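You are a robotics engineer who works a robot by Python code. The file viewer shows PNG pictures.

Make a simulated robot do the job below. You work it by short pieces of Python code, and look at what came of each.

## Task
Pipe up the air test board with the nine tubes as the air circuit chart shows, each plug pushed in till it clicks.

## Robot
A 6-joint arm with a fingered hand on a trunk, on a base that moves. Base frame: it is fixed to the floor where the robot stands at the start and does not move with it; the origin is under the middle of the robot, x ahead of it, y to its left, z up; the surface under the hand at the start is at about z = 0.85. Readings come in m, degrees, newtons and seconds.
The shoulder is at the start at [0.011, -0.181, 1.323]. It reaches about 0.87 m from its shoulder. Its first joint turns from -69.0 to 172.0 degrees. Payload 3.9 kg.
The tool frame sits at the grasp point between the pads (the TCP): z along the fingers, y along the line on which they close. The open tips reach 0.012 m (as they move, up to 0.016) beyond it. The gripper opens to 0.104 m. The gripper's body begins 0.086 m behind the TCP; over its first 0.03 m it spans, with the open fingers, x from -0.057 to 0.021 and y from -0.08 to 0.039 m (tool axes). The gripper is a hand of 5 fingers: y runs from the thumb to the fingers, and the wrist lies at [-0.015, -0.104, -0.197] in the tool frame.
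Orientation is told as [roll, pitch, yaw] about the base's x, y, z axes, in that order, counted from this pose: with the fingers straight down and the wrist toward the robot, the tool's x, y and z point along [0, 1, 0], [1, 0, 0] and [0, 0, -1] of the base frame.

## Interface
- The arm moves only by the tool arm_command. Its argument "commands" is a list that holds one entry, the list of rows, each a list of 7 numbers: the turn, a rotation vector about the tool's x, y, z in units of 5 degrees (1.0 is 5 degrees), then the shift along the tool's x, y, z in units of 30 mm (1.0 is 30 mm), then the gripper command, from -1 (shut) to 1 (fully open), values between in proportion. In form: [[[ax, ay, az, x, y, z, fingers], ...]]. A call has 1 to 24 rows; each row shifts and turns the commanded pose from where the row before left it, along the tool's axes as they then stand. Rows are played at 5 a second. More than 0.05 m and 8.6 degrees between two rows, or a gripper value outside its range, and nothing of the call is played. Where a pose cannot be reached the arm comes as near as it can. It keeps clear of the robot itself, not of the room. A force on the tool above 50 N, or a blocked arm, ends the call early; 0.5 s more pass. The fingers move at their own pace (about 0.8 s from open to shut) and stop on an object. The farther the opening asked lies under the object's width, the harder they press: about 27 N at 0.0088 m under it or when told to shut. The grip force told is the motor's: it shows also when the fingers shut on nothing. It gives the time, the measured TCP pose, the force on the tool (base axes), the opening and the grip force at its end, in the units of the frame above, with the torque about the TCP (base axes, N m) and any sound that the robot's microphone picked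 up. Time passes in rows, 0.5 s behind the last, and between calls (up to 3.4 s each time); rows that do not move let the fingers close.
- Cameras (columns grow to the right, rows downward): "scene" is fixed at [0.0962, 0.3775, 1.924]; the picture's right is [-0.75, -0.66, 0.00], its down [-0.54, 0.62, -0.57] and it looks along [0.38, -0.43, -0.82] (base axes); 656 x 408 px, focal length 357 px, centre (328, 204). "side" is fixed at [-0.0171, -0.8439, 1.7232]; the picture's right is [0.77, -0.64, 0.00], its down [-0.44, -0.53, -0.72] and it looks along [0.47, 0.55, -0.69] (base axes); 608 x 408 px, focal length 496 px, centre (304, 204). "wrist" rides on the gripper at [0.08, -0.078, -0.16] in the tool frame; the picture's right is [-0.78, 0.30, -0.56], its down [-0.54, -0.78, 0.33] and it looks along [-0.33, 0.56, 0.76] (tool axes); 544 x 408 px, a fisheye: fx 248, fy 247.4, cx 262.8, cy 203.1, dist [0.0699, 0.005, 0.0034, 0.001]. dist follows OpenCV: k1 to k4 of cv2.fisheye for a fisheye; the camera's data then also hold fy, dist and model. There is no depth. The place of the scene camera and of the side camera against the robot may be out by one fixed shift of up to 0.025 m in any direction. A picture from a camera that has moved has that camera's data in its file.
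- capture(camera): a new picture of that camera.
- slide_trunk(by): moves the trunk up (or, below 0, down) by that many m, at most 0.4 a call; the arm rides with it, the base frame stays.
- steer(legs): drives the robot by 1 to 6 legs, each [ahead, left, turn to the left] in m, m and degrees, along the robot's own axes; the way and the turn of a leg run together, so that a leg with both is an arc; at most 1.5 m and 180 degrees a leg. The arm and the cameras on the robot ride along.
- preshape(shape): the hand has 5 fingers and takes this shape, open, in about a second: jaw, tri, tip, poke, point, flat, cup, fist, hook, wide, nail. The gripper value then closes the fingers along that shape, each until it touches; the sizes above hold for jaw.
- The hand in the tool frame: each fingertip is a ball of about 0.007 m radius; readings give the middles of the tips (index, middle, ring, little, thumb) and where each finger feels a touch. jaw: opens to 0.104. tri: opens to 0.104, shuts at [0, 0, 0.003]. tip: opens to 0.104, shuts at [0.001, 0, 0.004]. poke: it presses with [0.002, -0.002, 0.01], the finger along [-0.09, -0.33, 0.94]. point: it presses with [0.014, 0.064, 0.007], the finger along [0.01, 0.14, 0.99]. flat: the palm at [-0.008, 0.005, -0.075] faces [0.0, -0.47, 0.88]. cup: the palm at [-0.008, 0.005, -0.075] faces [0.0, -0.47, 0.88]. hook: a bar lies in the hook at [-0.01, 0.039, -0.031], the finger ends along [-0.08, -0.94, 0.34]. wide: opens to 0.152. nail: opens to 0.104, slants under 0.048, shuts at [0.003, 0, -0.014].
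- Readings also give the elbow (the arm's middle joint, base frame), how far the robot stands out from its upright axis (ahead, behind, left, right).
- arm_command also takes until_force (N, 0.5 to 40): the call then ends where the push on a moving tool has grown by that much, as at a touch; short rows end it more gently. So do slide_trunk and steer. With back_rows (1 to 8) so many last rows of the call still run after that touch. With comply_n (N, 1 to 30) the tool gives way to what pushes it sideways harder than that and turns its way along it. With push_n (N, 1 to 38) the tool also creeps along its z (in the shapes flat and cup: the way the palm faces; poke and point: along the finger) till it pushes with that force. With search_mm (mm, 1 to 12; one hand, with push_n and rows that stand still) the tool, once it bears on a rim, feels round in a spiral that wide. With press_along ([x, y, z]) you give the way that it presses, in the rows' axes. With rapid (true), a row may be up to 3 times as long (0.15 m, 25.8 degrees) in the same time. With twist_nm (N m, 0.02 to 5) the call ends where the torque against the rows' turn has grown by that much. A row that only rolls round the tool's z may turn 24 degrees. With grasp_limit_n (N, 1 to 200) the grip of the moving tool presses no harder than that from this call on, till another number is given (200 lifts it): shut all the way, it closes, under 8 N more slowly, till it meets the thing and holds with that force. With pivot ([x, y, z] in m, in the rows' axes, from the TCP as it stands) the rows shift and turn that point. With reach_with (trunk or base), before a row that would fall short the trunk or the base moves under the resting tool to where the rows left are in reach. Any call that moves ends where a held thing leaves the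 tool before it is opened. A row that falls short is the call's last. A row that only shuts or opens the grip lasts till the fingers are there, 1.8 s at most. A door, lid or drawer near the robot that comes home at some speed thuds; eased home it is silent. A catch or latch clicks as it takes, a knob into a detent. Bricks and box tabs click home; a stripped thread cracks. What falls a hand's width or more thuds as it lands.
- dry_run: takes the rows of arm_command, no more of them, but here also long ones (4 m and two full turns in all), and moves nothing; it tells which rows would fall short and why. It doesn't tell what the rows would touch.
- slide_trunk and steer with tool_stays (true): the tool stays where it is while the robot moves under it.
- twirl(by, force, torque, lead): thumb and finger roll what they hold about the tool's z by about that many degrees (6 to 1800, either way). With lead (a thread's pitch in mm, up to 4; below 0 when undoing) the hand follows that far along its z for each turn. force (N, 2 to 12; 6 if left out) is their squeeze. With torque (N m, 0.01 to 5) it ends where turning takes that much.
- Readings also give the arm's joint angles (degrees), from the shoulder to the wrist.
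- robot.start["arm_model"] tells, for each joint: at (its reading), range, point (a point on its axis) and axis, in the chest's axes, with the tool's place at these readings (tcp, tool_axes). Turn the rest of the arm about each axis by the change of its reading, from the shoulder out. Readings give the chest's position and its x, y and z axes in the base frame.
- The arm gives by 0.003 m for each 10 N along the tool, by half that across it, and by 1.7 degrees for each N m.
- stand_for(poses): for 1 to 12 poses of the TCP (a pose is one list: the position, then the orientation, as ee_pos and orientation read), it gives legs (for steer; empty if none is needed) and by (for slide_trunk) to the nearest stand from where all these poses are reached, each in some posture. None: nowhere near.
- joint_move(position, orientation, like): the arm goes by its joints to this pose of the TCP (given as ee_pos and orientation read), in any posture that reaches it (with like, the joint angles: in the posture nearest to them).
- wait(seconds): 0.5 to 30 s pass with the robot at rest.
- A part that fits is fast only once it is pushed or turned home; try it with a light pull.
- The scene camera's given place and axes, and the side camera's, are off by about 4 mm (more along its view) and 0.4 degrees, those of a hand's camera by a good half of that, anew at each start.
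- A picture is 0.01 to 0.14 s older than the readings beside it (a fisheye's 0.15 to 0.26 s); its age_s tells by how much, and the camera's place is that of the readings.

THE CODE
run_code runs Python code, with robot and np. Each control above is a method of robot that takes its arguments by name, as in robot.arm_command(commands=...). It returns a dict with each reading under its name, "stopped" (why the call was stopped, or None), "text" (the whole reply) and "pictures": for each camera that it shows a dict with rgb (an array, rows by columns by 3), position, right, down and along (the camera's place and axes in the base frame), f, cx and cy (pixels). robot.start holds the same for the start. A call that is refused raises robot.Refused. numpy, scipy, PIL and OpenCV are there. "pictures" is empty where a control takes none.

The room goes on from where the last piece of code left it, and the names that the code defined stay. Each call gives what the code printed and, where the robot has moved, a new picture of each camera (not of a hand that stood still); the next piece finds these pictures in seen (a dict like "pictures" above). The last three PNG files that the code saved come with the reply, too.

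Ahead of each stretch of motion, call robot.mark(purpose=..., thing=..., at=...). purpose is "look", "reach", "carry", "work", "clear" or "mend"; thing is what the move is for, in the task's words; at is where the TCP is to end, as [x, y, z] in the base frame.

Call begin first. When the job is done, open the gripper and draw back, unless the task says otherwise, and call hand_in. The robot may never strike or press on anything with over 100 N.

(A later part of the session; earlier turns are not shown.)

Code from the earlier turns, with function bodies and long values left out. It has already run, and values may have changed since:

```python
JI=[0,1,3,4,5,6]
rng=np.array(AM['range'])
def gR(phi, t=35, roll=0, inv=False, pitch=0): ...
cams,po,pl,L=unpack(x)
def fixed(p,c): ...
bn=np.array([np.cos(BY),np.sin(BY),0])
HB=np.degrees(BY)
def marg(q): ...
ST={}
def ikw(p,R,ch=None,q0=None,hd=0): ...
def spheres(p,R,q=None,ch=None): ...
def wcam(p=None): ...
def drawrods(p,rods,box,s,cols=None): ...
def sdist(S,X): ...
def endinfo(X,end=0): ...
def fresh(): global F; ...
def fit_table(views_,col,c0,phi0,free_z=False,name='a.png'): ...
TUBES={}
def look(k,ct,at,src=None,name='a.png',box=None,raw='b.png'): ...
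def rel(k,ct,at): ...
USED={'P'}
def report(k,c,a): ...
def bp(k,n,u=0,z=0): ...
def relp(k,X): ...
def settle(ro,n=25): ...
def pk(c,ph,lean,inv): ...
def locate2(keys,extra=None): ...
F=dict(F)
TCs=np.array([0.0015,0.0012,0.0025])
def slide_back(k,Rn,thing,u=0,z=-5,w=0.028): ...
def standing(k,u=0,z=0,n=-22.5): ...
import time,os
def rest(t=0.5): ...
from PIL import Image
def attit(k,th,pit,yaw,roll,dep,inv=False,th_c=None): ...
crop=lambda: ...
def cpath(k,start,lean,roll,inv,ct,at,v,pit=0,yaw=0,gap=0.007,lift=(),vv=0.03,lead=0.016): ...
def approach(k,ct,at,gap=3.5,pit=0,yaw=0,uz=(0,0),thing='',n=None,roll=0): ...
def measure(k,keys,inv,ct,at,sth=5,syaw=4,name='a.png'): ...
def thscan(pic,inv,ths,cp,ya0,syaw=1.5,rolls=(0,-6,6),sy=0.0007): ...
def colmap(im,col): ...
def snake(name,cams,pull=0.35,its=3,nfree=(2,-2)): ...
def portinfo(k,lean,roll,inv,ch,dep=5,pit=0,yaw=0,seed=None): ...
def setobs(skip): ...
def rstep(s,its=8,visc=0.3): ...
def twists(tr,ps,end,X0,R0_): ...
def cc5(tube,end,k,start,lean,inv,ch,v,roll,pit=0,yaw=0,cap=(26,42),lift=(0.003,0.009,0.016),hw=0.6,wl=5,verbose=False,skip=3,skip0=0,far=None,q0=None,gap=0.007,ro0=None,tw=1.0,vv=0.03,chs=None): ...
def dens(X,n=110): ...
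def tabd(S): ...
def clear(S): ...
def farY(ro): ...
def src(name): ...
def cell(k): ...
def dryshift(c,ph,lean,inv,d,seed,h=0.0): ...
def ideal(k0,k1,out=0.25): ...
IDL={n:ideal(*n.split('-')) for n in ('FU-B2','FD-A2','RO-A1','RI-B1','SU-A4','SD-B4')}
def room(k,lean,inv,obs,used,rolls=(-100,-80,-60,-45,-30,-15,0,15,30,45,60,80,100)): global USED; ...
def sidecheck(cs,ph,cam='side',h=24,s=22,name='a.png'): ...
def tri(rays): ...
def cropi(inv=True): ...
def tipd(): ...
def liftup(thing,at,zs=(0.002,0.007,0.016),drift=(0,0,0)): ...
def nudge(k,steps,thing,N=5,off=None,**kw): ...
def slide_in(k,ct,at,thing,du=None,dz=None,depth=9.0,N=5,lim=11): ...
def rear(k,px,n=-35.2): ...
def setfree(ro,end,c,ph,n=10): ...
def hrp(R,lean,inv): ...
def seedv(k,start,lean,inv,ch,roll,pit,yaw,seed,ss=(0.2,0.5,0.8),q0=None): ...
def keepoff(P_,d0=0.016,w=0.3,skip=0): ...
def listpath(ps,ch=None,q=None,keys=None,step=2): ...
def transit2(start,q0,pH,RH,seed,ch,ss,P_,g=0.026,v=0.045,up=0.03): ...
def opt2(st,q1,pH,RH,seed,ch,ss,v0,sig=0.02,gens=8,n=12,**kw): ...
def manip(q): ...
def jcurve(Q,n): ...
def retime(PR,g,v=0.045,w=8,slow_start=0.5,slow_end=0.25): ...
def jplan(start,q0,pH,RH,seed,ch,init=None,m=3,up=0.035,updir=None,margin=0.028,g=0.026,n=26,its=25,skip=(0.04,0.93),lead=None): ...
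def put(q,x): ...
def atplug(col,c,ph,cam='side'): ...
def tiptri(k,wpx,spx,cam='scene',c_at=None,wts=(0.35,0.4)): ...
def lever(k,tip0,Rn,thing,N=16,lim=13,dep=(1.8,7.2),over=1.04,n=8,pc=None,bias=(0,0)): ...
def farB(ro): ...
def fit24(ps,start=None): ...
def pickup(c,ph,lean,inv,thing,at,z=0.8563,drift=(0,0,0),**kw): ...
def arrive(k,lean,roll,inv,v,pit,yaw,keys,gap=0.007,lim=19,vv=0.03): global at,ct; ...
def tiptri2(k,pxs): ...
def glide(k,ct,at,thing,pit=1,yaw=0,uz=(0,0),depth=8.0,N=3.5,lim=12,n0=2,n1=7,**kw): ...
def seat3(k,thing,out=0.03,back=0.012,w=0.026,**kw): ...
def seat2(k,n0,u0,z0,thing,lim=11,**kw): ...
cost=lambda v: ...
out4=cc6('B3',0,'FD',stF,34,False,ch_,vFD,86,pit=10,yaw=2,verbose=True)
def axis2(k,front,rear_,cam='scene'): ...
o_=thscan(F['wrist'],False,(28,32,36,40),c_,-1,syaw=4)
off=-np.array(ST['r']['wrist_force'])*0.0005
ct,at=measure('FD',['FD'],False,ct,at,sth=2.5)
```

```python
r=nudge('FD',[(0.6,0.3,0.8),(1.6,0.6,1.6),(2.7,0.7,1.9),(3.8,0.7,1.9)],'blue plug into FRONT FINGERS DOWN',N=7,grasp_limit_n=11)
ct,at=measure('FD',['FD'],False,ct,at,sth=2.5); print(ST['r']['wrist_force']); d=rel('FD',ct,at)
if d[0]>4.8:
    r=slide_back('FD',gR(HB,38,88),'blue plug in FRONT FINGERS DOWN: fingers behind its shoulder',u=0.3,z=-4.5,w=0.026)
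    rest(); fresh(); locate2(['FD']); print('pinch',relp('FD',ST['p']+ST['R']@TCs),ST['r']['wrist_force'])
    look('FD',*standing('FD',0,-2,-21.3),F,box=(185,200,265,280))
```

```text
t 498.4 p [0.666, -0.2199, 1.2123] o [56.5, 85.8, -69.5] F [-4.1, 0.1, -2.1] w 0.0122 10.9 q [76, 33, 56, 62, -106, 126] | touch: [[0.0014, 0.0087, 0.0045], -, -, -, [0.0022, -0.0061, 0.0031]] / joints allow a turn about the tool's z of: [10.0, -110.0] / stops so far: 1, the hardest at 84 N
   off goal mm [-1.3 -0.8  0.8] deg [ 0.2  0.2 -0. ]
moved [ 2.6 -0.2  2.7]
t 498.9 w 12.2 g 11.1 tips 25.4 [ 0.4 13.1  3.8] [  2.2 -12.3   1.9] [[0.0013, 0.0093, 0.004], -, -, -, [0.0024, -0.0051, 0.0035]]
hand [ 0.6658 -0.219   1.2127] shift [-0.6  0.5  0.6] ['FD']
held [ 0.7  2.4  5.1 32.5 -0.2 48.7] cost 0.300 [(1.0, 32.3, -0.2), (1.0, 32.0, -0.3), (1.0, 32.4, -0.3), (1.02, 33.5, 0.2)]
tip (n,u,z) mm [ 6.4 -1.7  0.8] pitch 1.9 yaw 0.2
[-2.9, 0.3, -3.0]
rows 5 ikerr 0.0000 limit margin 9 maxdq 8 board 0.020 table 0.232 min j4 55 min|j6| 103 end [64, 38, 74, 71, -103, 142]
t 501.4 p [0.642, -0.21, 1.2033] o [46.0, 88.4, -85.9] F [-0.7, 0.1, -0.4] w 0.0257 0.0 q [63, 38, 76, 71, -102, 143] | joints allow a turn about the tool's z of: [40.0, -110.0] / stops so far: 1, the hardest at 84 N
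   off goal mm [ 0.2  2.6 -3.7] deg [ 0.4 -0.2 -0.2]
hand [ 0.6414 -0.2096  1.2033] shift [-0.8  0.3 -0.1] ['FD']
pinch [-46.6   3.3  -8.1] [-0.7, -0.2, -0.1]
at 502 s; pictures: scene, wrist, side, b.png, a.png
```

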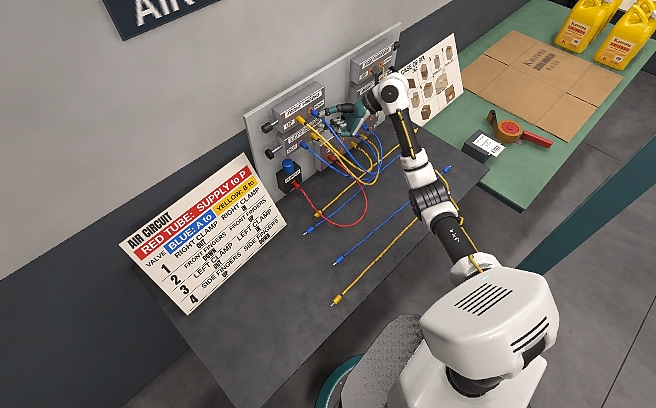

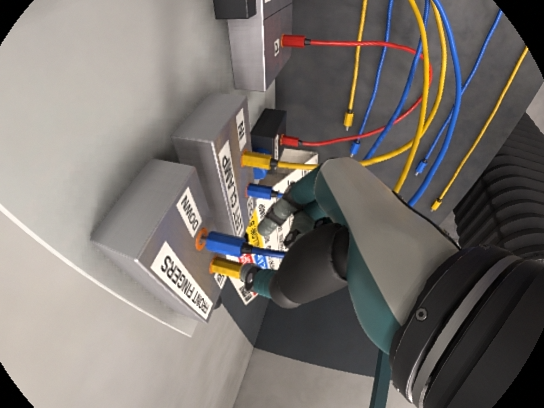

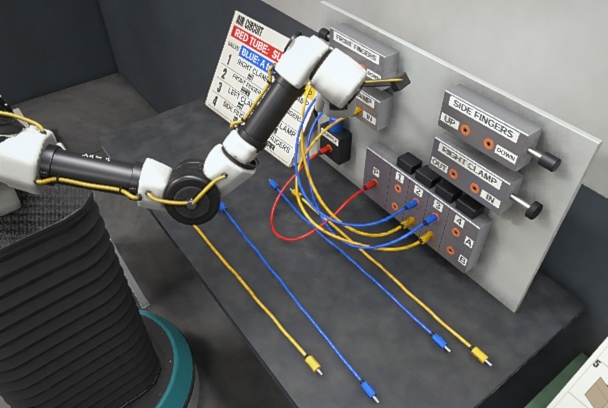

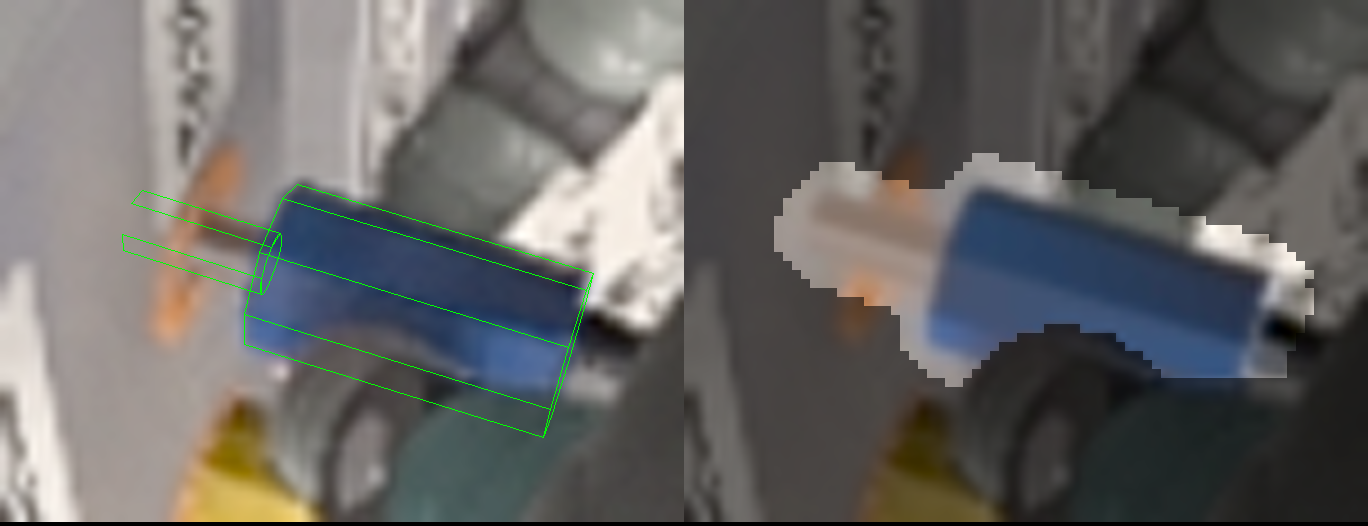

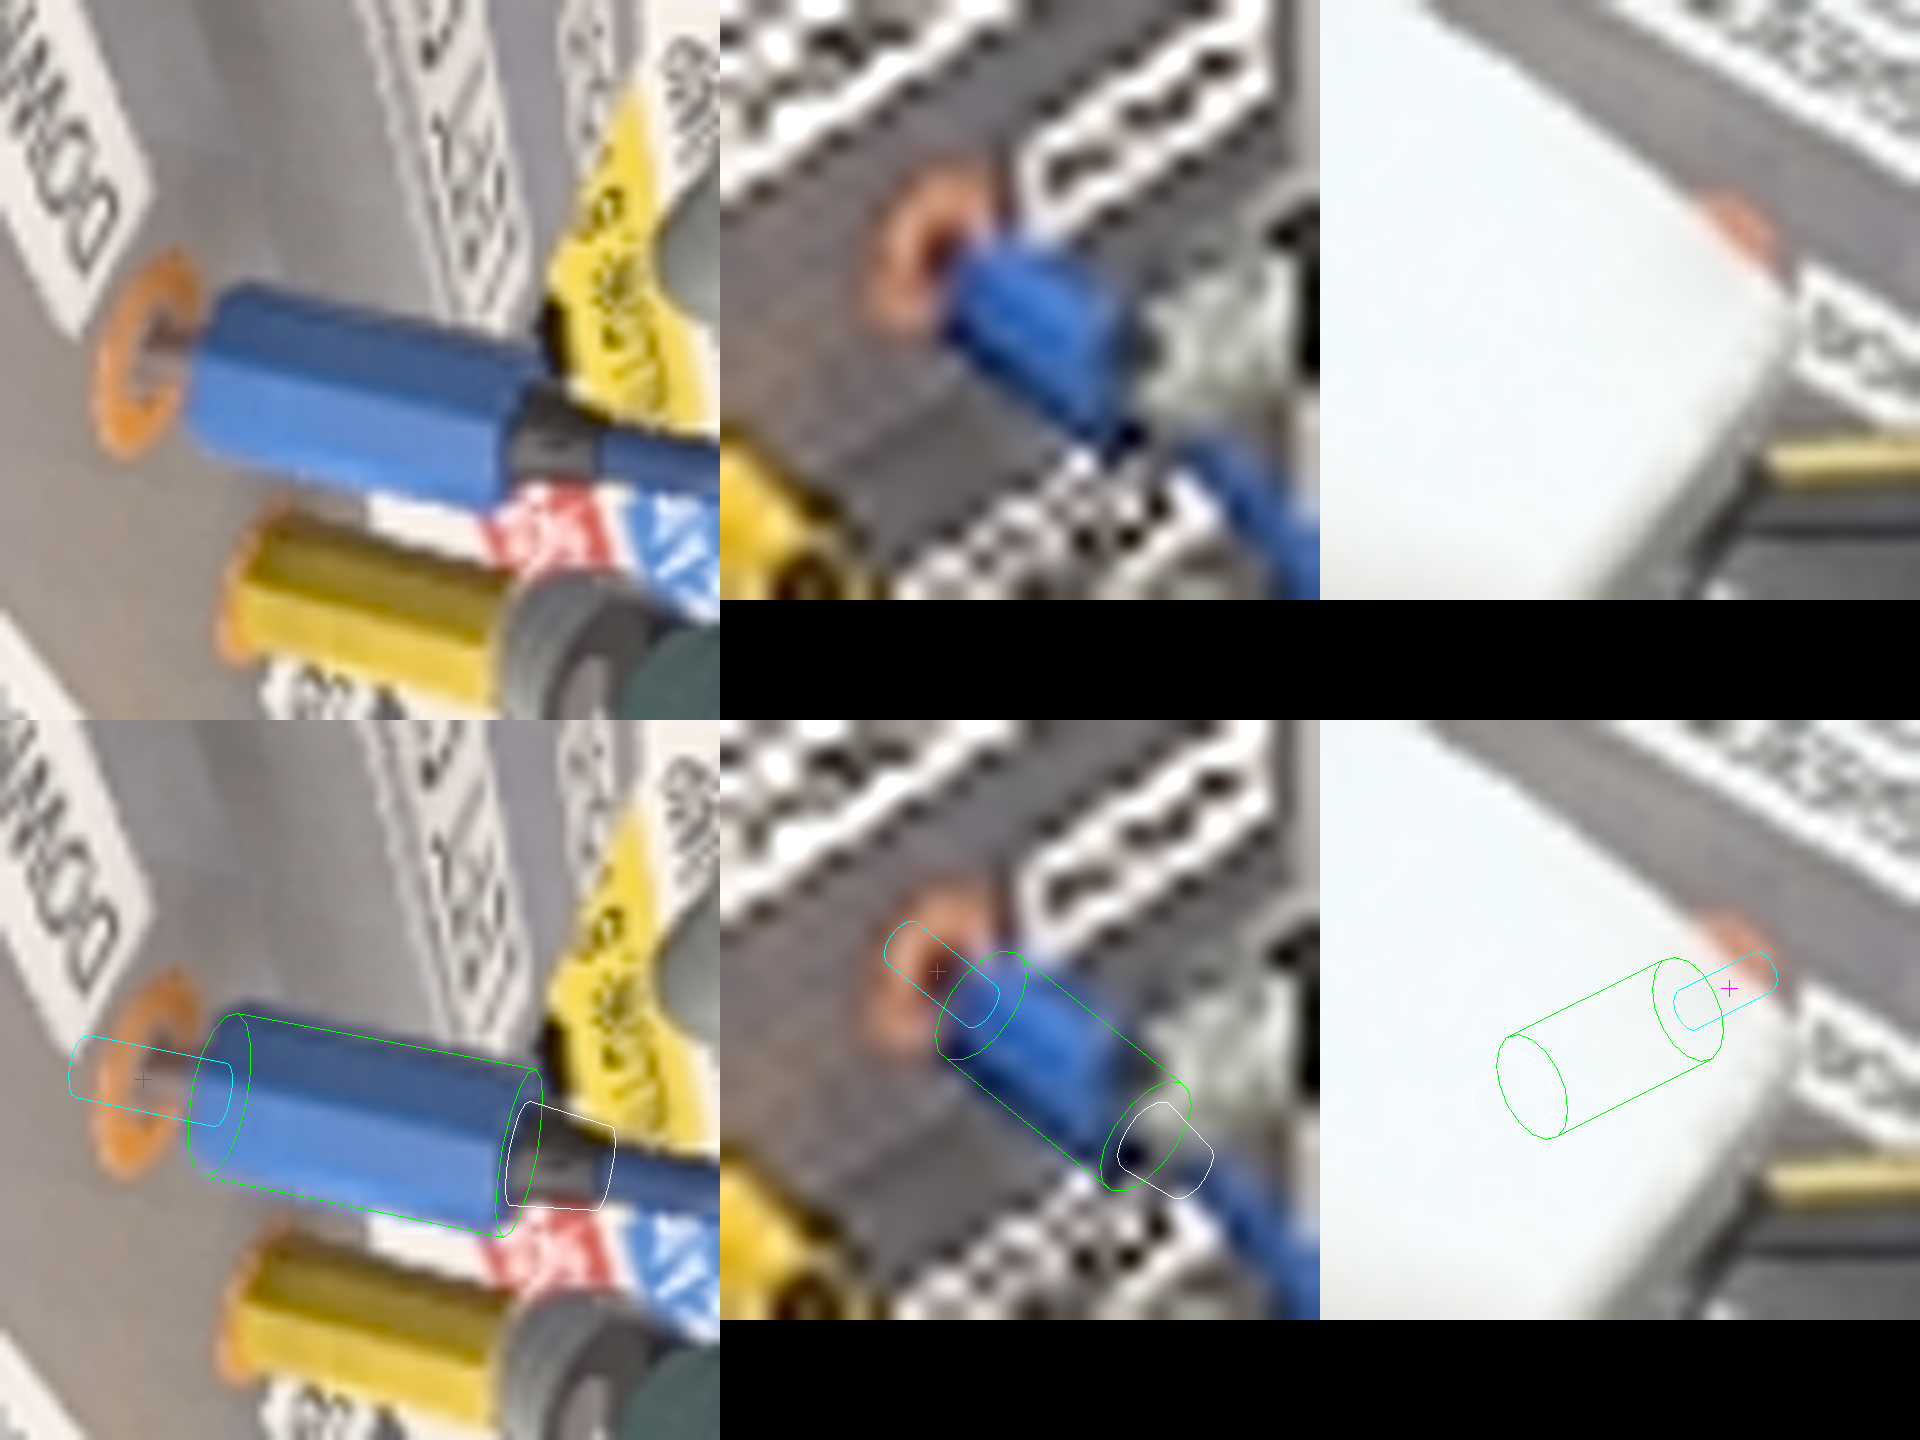

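```python
ok=seat2('FD',-35.0,-0.2,-3.6,'blue plug in FRONT FINGERS DOWN'); print(ok,USED)
if ok:
    rest(); fresh(); locate2([]); look('FD',*standing('FD',0,0,-14.2),F,box=(180,215,260,295))
```

```text
rows 3 ikerr 0.0000 limit margin 13 maxdq 1 board 0.045 table 0.230 min j4 74 min|j6| 102 end [65, 38, 74, 71, -102, 141]
t 503.7 p [0.6463, -0.213, 1.207] o [46.3, 88.3, -85.3] F [-0.6, 0.0, -0.7] w 0.0055 0.2 q [65, 37, 74, 70, -103, 142] | touch: [[0.0044, 0.0043, 0.0053], -, -, -, [0.0031, -0.0063, 0.0038]] / joints allow a turn about the tool's z of: [30.0, -110.0] / stops so far: 1, the hardest at 84 N
   off goal mm [ 1.7 -0.6  0. ] deg [-0.  -0.   0.2]
tips [0.0008, 0.0096, 0.004] [-0.0004, -0.0113, 0.0035] pinch [-43.6   2.6  -2.5] touch [[0.0044, 0.0043, 0.0053], -, -, -, [0.0031, -0.0063, 0.0038]]
rows 8 ikerr 0.0000 limit margin 12 maxdq 1 board 0.028 table 0.234 min j4 67 min|j6| 103 end [69, 35, 67, 67, -103, 138]
t 505.6 p [0.6544, -0.2165, 1.2121] o [33.8, 88.1, -97.7] F [-17.4, 3.3, -3.5] w 0.0001 10.5 q [69, 35, 67, 66, -104, 138] | touch: [[0.0028, 0.006, 0.0057], -, -, -, [0.0001, -0.0031, 0.0019]] / joints allow a turn about the tool's z of: [20.0, -110.0] / heard: snap / stops so far: 1, the hardest at 84 N
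   off goal mm [-6.4 -3.3  2. ] deg [-0.2  0.4  0.3]
[0.0009, 0.0092, 0.0048] [-0.0015, -0.0073, 0.0033] pinch [-33.7  -0.4   0.8]
t 506.6 p [0.6519, -0.2125, 1.21] o [43.6, 88.4, -88.3] F [4.3, -0.9, 0.2] w 0.0001 11.3 q [66, 36, 72, 69, -103, 141] | touch: [[0.0029, 0.0026, 0.0035], -, -, -, [0.0032, -0.0041, 0.0017]] / joints allow a turn about the tool's z of: [30.0, -110.0] / stops so far: 1, the hardest at 84 N
   off goal mm [11.2  2.5 -1. ] deg [ 0.3 -0.3 -0.4]
pull N 4.3 [-36.    2.4   0.9]
t 507.8 p [0.6384, -0.2425, 1.2126] o [46.6, 88.3, -85.2] F [-0.5, -0.1, 0.3] w 0.0282 0.1 q [67, 40, 69, 71, -104, 138] | joints allow a turn about the tool's z of: [20.0, -110.0] / stops so far: 1, the hardest at 84 N
   off goal mm [ 0.4 -0.8  1.8] deg [-0.1 -0.1  0.1]
True {'P', 'B3', 'LI', 'LO', 'S', 'B2', 'FU', 'A3', 'FD', 'A2'}
hand [ 0.638  -0.2426  1.212 ] shift [0. 0. 0.] []
at 508 s; pictures: scene, wrist, side, a.png
```

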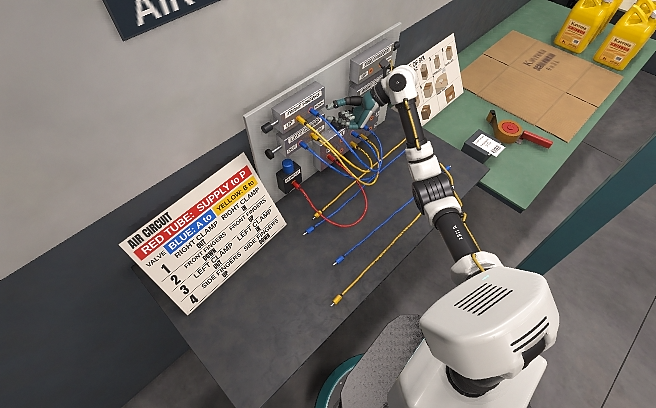

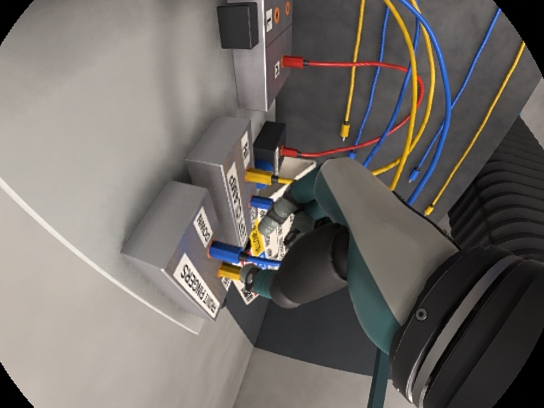

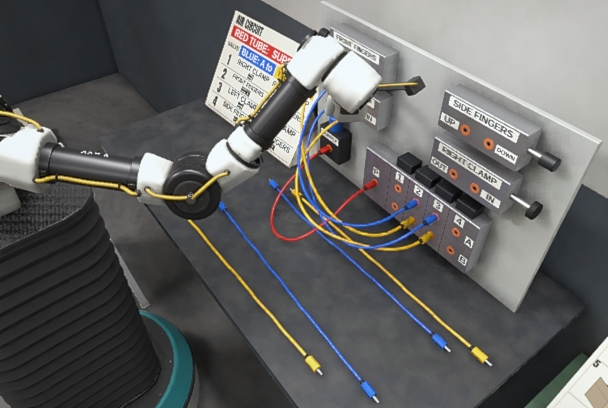

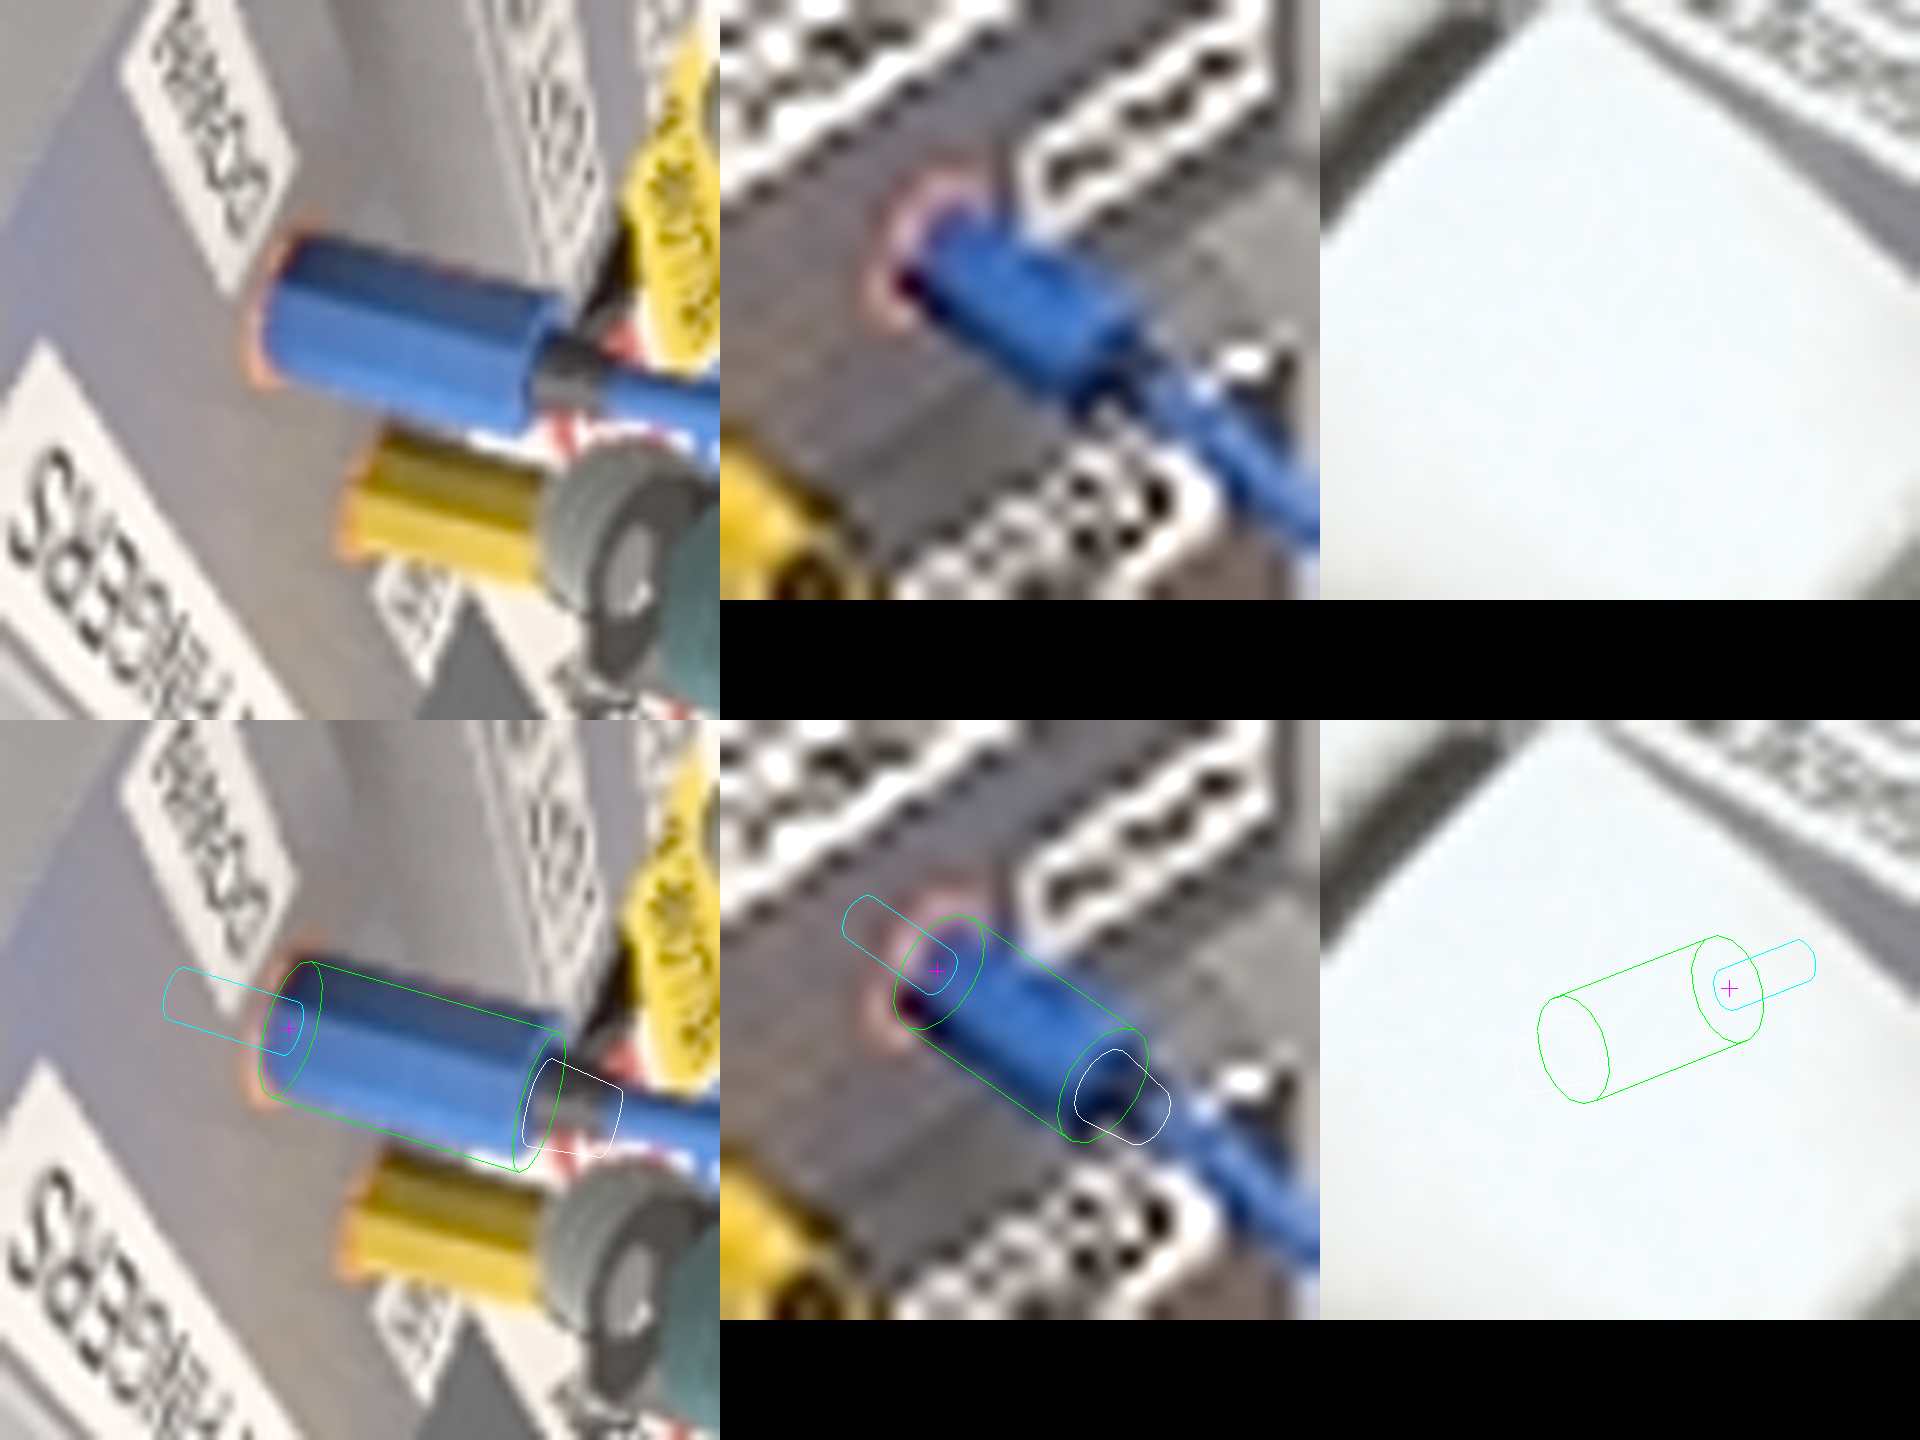

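```python
sc_=fixed(F['scene'],'scene'); sd_=fixed(F['side'],'side'); cams=[sc_,sd_,wcam(F['wrist'])]
ro=out4[1].copy(); ro.hold(0,bp('FD',-13.9),bn); setobs('B3'); settle(ro,10); TUBES['B3']=ro
for nm in ('B3','B2','Y2','Y3'): TUBES[nm].X=snake(nm,cams,pull=0.45)
rods=[TUBES[k].X for k in ('Y3','Y2','B2','B3','R')]
a_=drawrods(sd_,rods,(230,60,450,280),4); c_=drawrods(sc_,rods,(270,100,402,232),6)
PL={}
for nm,end,c,ph,vs in (('Y1',1,(0.56,-0.68),-94,[sd_]),('B1',1,(0.528,-0.615),-94,[sd_]),('B4',1,(0.352,-0.606),-94,[sd_]),('Y4',1,(0.309,-0.505),-94,[sd_]),('B4',0,(0.416,-0.039),86,[sc_]),('Y4',0,(0.335,0.066),86,[sc_]),('B1',0,(0.566,-0.048),86,[sc_])):
    PL[nm,end]=fit_table(vs,nm[0].lower(),c,ph,name='x.png'); print(nm,end,endinfo(TUBES[nm].X,end).round(3))
os.remove('x.png'); Image.fromarray(np.hstack([a_,np.vstack([c_,np.zeros((880-792,792,3),np.uint8)])])).save('a.png')
base_={k:TUBES[k].X for k in ('R','Y2','B2','Y3','B3')}
o4=dict(base_,**{n:IDL[n].X for n in ('SU-A4','SD-B4')}); o1=dict(base_,**{n:IDL[n].X for n in ('RO-A1','RI-B1')}); rl_=(-100,-80,-60,-30,0,30,60,80,100)
print('V1 cylinder ends after V4')
for k,u in (('RO',[]),('RI',[]),('RI',['RO']),('RO',['RI'])):
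    room(k,45,True,o4,['A4','B4','SU','SD','A1','B1']+u,rl_); room(k,36,False,o4,['A4','B4','SU','SD','A1','B1']+u,rl_)
print('V4 after V1')
for k,u in (('A4',[]),('B4',['A4']),('A4',['B4']),('SU',[]),('SD',['SU'])):
    room(k,45,True,o1,['A1','B1','RO','RI']+u,rl_); room(k,36,False,o1,['A1','B1','RO','RI']+u,rl_)
for nm in ('B1','Y1'):
    for lean in (45,30):
        p,R_=pk(PL[nm,1][0][:2],PL[nm,1][1],lean,True); S=spheres(p,R_); print(nm,lean,{n:int(sdist(S,X)*1000) for n,X in o1.items() if sdist(S,X)<0.03})
```

```text
B3 max shift 19 mm
B2 max shift 8 mm
Y2 max shift 16 mm
Y3 max shift 2 mm
plug [ 0.5629 -0.6935  0.8588] heading -92.0 [  2.9 -13.5   2. ]
Y1 1 [  0.562  -0.697   0.858 -93.312]
plug [ 0.5282 -0.6261  0.8588] heading -92.7 [  0.2 -11.1   1.3]
B1 1 [  0.529  -0.625   0.858 -93.838]
plug [ 0.3532 -0.6061  0.8588] heading -95.5 [ 1.2 -0.1 -1.5]
B4 1 [  0.354  -0.607   0.858 -96.204]
plug [ 0.3104 -0.5031  0.8588] heading -91.7 [1.4 1.9 2.3]
Y4 1 [  0.31   -0.505   0.858 -92.486]
plug [ 0.4158 -0.0385  0.8588] heading 83.1 [-0.2  0.5 -2.9]
B4 0 [ 0.415 -0.04   0.858 83.796]
plug [0.3355 0.0682 0.8588] heading 86.9 [0.5 2.2 0.9]
Y4 0 [ 0.335  0.065  0.858 87.514]
plug [ 0.5651 -0.0574  0.8588] heading 80.5 [-0.9 -9.4 -5.5]
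B1 0 [ 0.567 -0.057  0.858 86.162]
V1 cylinder ends after V4
RO inv 45 -100:b15 p64 B3 43 | -80:b15 p52 SU-A4 32 | -60:b15 p40 SU-A4 14 | -30:b15 p22 SU-A4 -22 | 0:b16 p7 SD-B4 -24 | 30:b15 p11 SD-B4 -10 | 60:b15 p21 SD-B4 18 | 80:b15 p47 SD-B4 9 | 100:b15 p61 SD-B4 1
RO nrm 36 -100:b22 p18 Y3 -35 | -80:b22 p52 Y3 -12 | -60:b22 p41 B3 8 | -30:b22 p22 SU-A4 13 | 0:b22 p24 SU-A4 -11 | 30:b22 p20 SU-A4 -24 | 60:b22 p25 SD-B4 -32 | 80:b22 p35 SD-B4 -2 | 100:b23 p56 SD-B4 25
RI inv 45 -100:b15 p57 SU-A4 5 | -80:b15 p42 SU-A4 6 | -60:b15 p24 SU-A4 -26 | -30:b15 p10 SD-B4 -18 | 0:b16 p7 SD-B4 -20 | 30:b15 p11 SD-B4 8 | 60:b15 p42 SD-B4 31 | 80:b15 p53 SD-B4 48 | 100:b15 p64 SD-B4 28
RI nrm 36 -100:x | -80:b22 p47 B3 -2 | -60:b22 p33 SD-B4 25 | -30:b22 p22 SU-A4 -2 | 0:b22 p24 SU-A4 -25 | 30:b22 p20 SD-B4 -23 | 60:b22 p35 SD-B4 16 | 80:b22 p51 SD-B4 42 | 100:b23 p64 SD-B4 64
RI inv 45 -100:x | -80:x | -60:x | -30:b15 p5 SD-B4 -18 | 0:b16 p7 SD-B4 -20 | 30:b15 p11 SD-B4 8 | 60:b15 p38 SD-B4 31 | 80:b15 p45 SD-B4 48 | 100:b15 p51 SD-B4 28
RI nrm 36 -100:x | -80:b22 p16 B3 -2 | -60:b22 p6 SD-B4 25 | -30:x | 0:b22 p16 SU-A4 -25 | 30:b22 p20 SD-B4 -23 | 60:b22 p35 SD-B4 16 | 80:b22 p51 SD-B4 42 | 100:b23 p47 SD-B4 64
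RO inv 45 -100:b15 p45 B3 43 | -80:b15 p51 SU-A4 32 | -60:b15 p40 SU-A4 14 | -30:b15 p22 SU-A4 -22 | 0:b16 p7 SD-B4 -24 | 30:b15 p3 SD-B4 -10 | 60:b15 p9 SD-B4 18 | 80:x | 100:x
RO nrm 36 -100:b22 p18 Y3 -35 | -80:b22 p47 Y3 -12 | -60:b22 p40 B3 8 | -30:b22 p22 SU-A4 13 | 0:b22 p14 SU-A4 -11 | 30:x | 60:x | 80:b22 p16 SD-B4 -2 | 100:b23 p16 SD-B4 25
V4 after V1
A4 inv 45 -100:x | -80:x | -60:x | -30:b15 p7 RO-A1 -19 | 0:b18 p18 RI-B1 -10 | 30:b16 p23 RI-B1 22 | 60:b15 p42 RI-B1 44 | 80:b18 p50 B2 54 | 100:x
A4 nrm 36 -100:x | -80:b22 p5 Y3 -33 | -60:b22 p6 Y3 -45 | -30:b22 p7 B2 6 | 0:b22 p20 RO-A1 -19 | 30:b22 p36 RI-B1 -31 | 60:b22 p46 RI-B1 7 | 80:b22 p58 RI-B1 36 | 100:b22 p52 B2 56
B4 inv 45 -100:x | -80:x | -60:x | -30:x | 0:x | 30:x | 60:b15 p7 Y2 46 | 80:x | 100:x
B4 nrm 36 -100:x | -80:x | -60:b22 p3 Y3 -30 | -30:b22 p3 B3 -26 | 0:b22 p12 B2 2 | 30:x | 60:b22 p7 RI-B1 9 | 80:b22 p14 RI-B1 52 | 100:b22 p25 Y2 57
A4 inv 45 -100:x | -80:x | -60:x | -30:b15 p7 RO-A1 -19 | 0:b18 p18 RI-B1 -10 | 30:b16 p23 RI-B1 22 | 60:b15 p36 RI-B1 44 | 80:b18 p25 B2 54 | 100:x
A4 nrm 36 -100:x | -80:b22 p5 Y3 -33 | -60:b22 p6 Y3 -45 | -30:b22 p7 B2 6 | 0:b22 p20 RO-A1 -19 | 30:b22 p36 RI-B1 -31 | 60:b22 p31 RI-B1 7 | 80:b22 p22 RI-B1 36 | 100:b22 p15 B2 56
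SU inv 45 -100:b15 p53 RO-A1 54 | -80:b15 p64 RO-A1 66 | -60:b15 p72 RO-A1 76 | -30:b15 p85 RO-A1 89 | 0:b17 p97 RO-A1 101 | 30:b15 p88 RI-B1 92 | 60:b15 p72 RI-B1 73 | 80:b15 p57 RI-B1 53 | 100:b15 p42 RI-B1 20
SU nrm 36 -100:b22 p51 B3 34 | -80:b22 p64 B3 29 | -60:b22 p53 B3 32 | -30:b22 p94 B3 98 | 0:b22 p99 RO-A1 103 | 30:b22 p86 RI-B1 91 | 60:b22 p72 RI-B1 76 | 80:b22 p58 RI-B1 62 | 100:b23 p47 RI-B1 47
SD inv 45 -100:x | -80:x | -60:x | -30:b15 p5 RI-B1 89 | 0:b17 p13 RI-B1 101 | 30:b15 p25 RI-B1 96 | 60:b15 p38 RI-B1 79 | 80:b15 p45 RI-B1 67 | 100:b15 p51 RI-B1 51
SD nrm 36 -100:b22 p16 RO-A1 28 | -80:b22 p16 RO-A1 55 | -60:b22 p6 RO-A1 75 | -30:x | 0:b22 p16 RI-B1 103 | 30:b22 p33 RI-B1 91 | 60:b22 p48 RI-B1 78 | 80:b22 p53 RI-B1 69 | 100:b23 p47 RI-B1 55
B1 45 {'RO-A1': -14, 'RI-B1': -24}
B1 30 {'RO-A1': -12, 'RI-B1': -12}
Y1 45 {'RO-A1': 19, 'RI-B1': -5}
Y1 30 {'RI-B1': 20}
at 508 s; pictures: a.png
```

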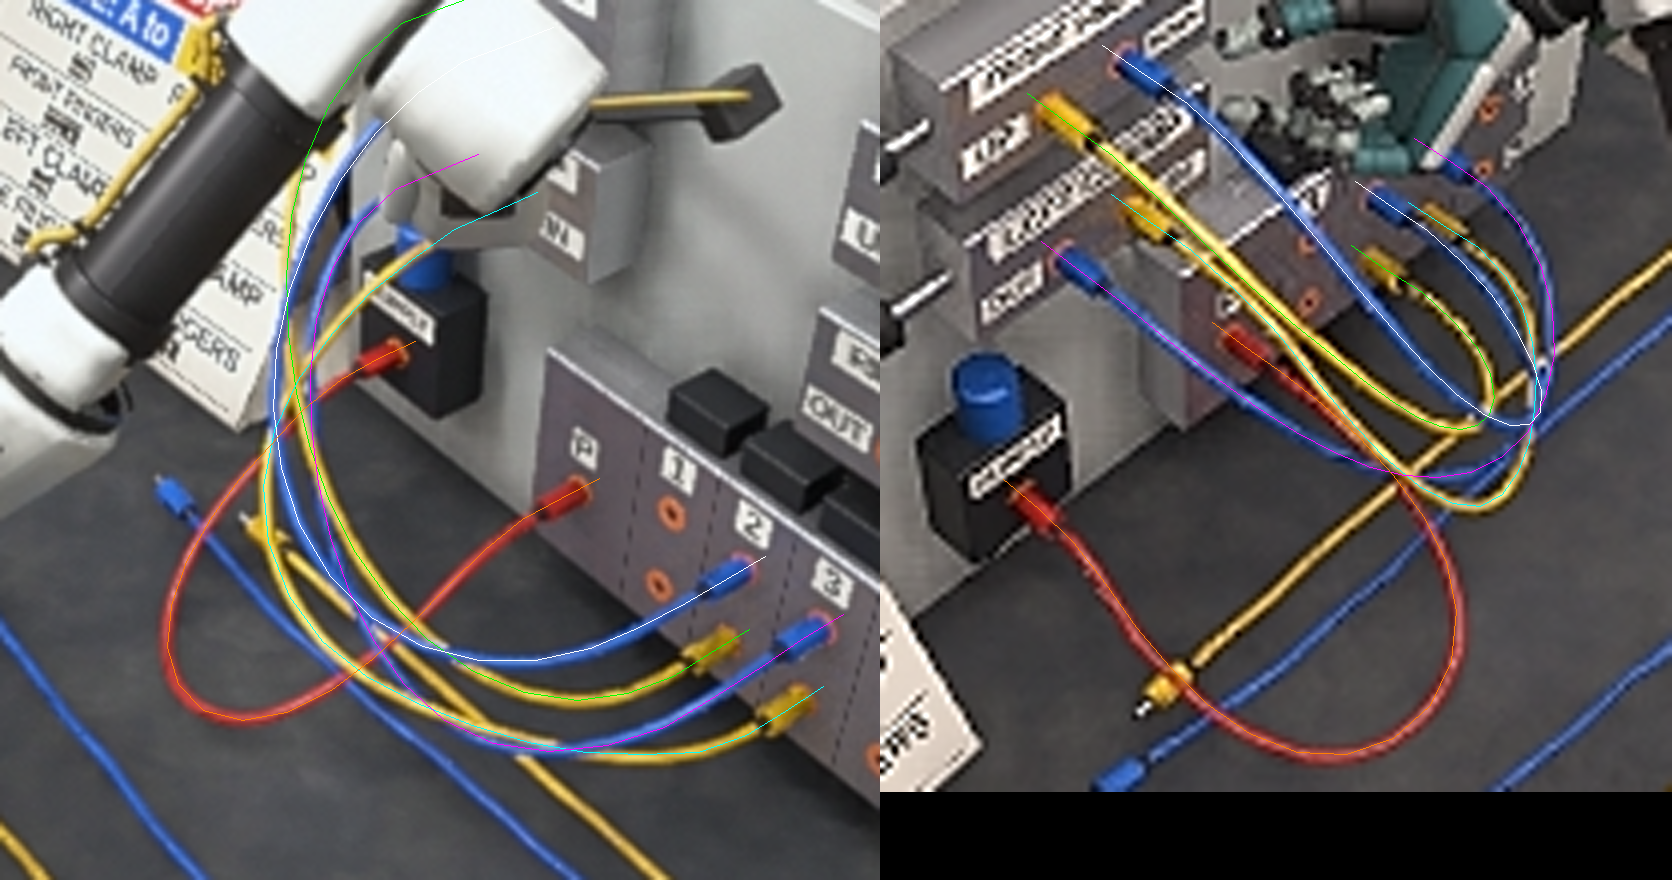

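```python
print(rng[JI].round().tolist())
ys=(0.156,0.1,0.05,0,-0.05,-0.1,-0.15,-0.2)
def qtab(label,p,R_,seeds):
    o=[]
    for y in ys:
        ch=np.r_[ST['ch'][0],y,ST['ch'][2]]; b=None
        for s in seeds:
            q,e=ikw(p,R_,ch,np.array(s,float))
            if e<0.002 and q[5]<0 and (b is None or manip(q)>manip(b)): b=q
        if b is None: o.append('      --      '); continue
        lim2=-3-9*np.clip((b[0]-10)/20,0,1)+5*np.clip((2-b[0])/12,0,1); bad=b[1]<lim2 or b[3]<35 or marg(b)<5 or manip(b)<0.09
        o.append('%s%3d,%3d,%4d%s'%('!' if bad else ' ',b[1],b[3],b[6],'*' if marg(b)<5 else ' '))
    print('%-17s'%label,' '.join(o))
SI_=[[3,15,0,108,-29,-74,-5],[20,50,0,90,10,-70,-10],[50,30,0,60,30,-75,-130],[60,20,0,60,0,-90,-160],[70,40,0,60,60,-90,-80],[40,40,0,80,80,-80,-30]]; SN_=[[2,13,0,121,35,-75,25],[60,33,0,80,65,-100,140],[60,0,0,75,-35,-100,90],[40,-5,0,90,-70,-80,40]]
print(' '*17,' '.join('%14.2f'%y for y in ys))
for nm in ('B1','Y1','B4','Y4'): qtab(nm+'_R inv45',*pk(PL[nm,1][0][:2],PL[nm,1][1],45,True),SI_)
for c,ph in (((0.37,0.05),97),((0.42,0.03),92),((0.31,-0.06),120),((0.52,-0.55),60),((0.42,-0.5),70)): qtab('tail %.2f %.2f'%c,*pk(c,ph,36,False),SN_)
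for k,inv,rolls in (('B1',True,(-20,)),('A1',True,(-40,)),('SU',True,(-80,-50,0,80)),('SD',True,(0,60,85)),('A4',False,(80,)),('B4',False,(90,)),('RO',False,(-50,60,85)),('RI',False,(-55,77)),('RO',True,(-85,))):
    for ro_ in rolls: qtab('%s %s %d'%(k,'inv' if inv else 'nrm',ro_),*attit(k,45 if inv else 36,0,0,ro_,5,inv),SI_ if inv else SN_)
```

```text
[[-66.0, 170.0], [-23.0, 147.0], [2.0, 144.0], [-164.0, 164.0], [-115.0, 115.0], [-172.0, 172.0]]
                            0.16           0.10           0.05           0.00          -0.05          -0.10          -0.15          -0.20
B1_R inv45              --         38, 39, -26    37, 56, -16    34, 67, -11    30, 75,  -8    24, 81,  -7    17, 85,  -8    10, 88,  -8 
Y1_R inv45              --             --             --         34, 35, -23    31, 52, -16    28, 63, -12    23, 70, -10    18, 75,  -9 
B4_R inv45          69, 73,  29        --             --             --         61,111,  36    44,116,  21    28,119,   8    13,121,  -2 
Y4_R inv45              --             --             --             --         39,126,  19    17,128,   1  ! -1,129, -12  !-19,128, -20*
tail 0.37 0.05       7,132,  17  !-13,131,   5        --             --             --             --             --             --      
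tail 0.42 0.03       9,125,  21  ! -8,125,  12  !-22,123,   4*       --             --             --             --             --      
tail 0.31 -0.06     65,125,  -1    43,131,   6    23,133,   6     2,134,   0  !-17,132, -10        --             --             --      
tail 0.52 -0.55         --             --         52, 47,  -2    54, 68,  14    53, 81,  28    50, 91,  40    45, 98,  48    37,104,  51 
tail 0.42 -0.50         --         68, 59, -15    76, 76, -10  ! 86, 87, -12  ! 94, 95, -23  ! 81,105,  92    68,115,  70    52,122,  61 
B1 inv -20          33, 37,-136    31, 59,-122    27, 70,-115    22, 77,-110    16, 82,-106     9, 85,-104     1, 86,-103    -5, 86,-103 
A1 inv -40          29, 60,-128    25, 71,-122    19, 77,-118    13, 82,-115     6, 84,-114    -1, 85,-113    -8, 84,-113  !-15, 82,-111 
SU inv -80          28, 45,-153    24, 58,-150    19, 66,-147    14, 71,-146     8, 74,-145     1, 76,-144    -4, 76,-142   -11, 74,-140 
SU inv -50              --         29, 36,-143    26, 53,-136    22, 64,-131    17, 71,-127  ! 11, 75,-124* !  4, 78,-122* ! -1, 78,-121*
SU inv 0                --             --             --       ! 35, 20,-121    35, 56,-101    32, 69, -92    28, 78, -85    22, 85, -80 
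SU inv 80               --             --             --             --       ! 43, 18, -94    44, 52, -87    43, 66, -86    40, 76, -83 
SD inv 0                --             --             --             --       ! 35, 29,-117    35, 57,-100    33, 70, -91    28, 79, -84 
SD inv 60               --             --             --             --             --       ! 44, 23, -96    45, 56, -85    44, 70, -80 
SD inv 85               --             --             --             --             --       ! 43,  7, -97    44, 53, -88    43, 66, -87 
A4 nrm 80               --             --             --             --             --         36, 52, 110    34, 67, 120    30, 77, 127 
B4 nrm 90               --             --             --             --             --             --         33, 52, 110    30, 66, 119 
RO nrm -50          28, 46, 104    23, 56,  99    18, 62,  95    13, 66,  93     7, 68,  92     1, 69,  91    -5, 69,  92   -11, 67,  93 
RO nrm 60               --             --             --         35, 48, 103    33, 64, 113    30, 75, 121    24, 82, 126  ! 18, 87, 129*
RO nrm 85               --             --             --             --         39, 51, 117    37, 67, 128    34, 78, 136    30, 86, 142 
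RI nrm -55        ! 33, 32, 119    28, 47, 108    24, 55, 102    19, 61,  98    13, 66,  95     7, 68,  94     1, 69,  93    -4, 69,  93 
RI nrm 77               --             --             --             --       ! 37, 26,  99    38, 57, 118    36, 71, 127    32, 81, 134 
RO inv -85          28, 53,-148    24, 64,-145    19, 70,-143    13, 75,-142     7, 77,-141     0, 78,-140    -6, 78,-139  !-12, 76,-137
at 508 s; pictures: none, as the robot has not moved
```

```python
fresh()
from PIL import Image
a=Image.fromarray(F['scene']['rgb']); b=Image.fromarray(F['side']['rgb'])
a.resize((a.width*2,a.height*2),Image.LANCZOS).save('a.png'); b.resize((b.width*2,b.height*2),Image.LANCZOS).save('b.png')
for k in po: print(k,np.round(po[k],4), k in USED)
print({k:(np.round(v[0],3),round(v[1],1)) for k,v in PL.items()})
```

```text
FU [ 0.6937 -0.1652  1.2102] True
FD [ 0.6905 -0.2151  1.2102] True
LO [ 0.6937 -0.1652  1.1102] True
LI [ 0.6905 -0.2152  1.1102] True
SU [ 0.6732 -0.4844  1.2103] False
SD [ 0.67   -0.5343  1.2103] False
RO [ 0.6732 -0.4845  1.1103] False
RI [ 0.67   -0.5343  1.1105] False
S [ 0.6966 -0.1208  0.9496] True
P [ 0.6857 -0.29    0.9525] True
A1 [ 0.6812 -0.3599  0.9847] False
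A2 [ 0.6777 -0.4146  0.9848] True
A3 [ 0.6742 -0.4696  0.9848] True
A4 [ 0.6707 -0.5244  0.985 ] False
B1 [ 0.6812 -0.36    0.9298] False
B2 [ 0.6777 -0.4148  0.9298] True
B3 [ 0.6742 -0.4695  0.9299] True
B4 [ 0.6707 -0.5245  0.93  ] False
{('Y1', 1): (array([ 0.563, -0.694,  0.859]), np.float64(-92.0)), ('B1', 1): (array([ 0.528, -0.626,  0.859]), np.float64(-92.7)), ('B4', 1): (array([ 0.353, -0.606,  0.859]), np.float64(-95.5)), ('Y4', 1): (array([ 0.31 , -0.503,  0.859]), np.float64(-91.7)), ('B4', 0): (array([ 0.416, -0.038,  0.859]), np.float64(83.1)), ('Y4', 0): (array([0.335, 0.068, 0.859]), np.float64(86.9)), ('B1', 0): (array([ 0.565, -0.057,  0.859]), np.float64(80.5))}
at 508 s; pictures: a.png, b.png
```

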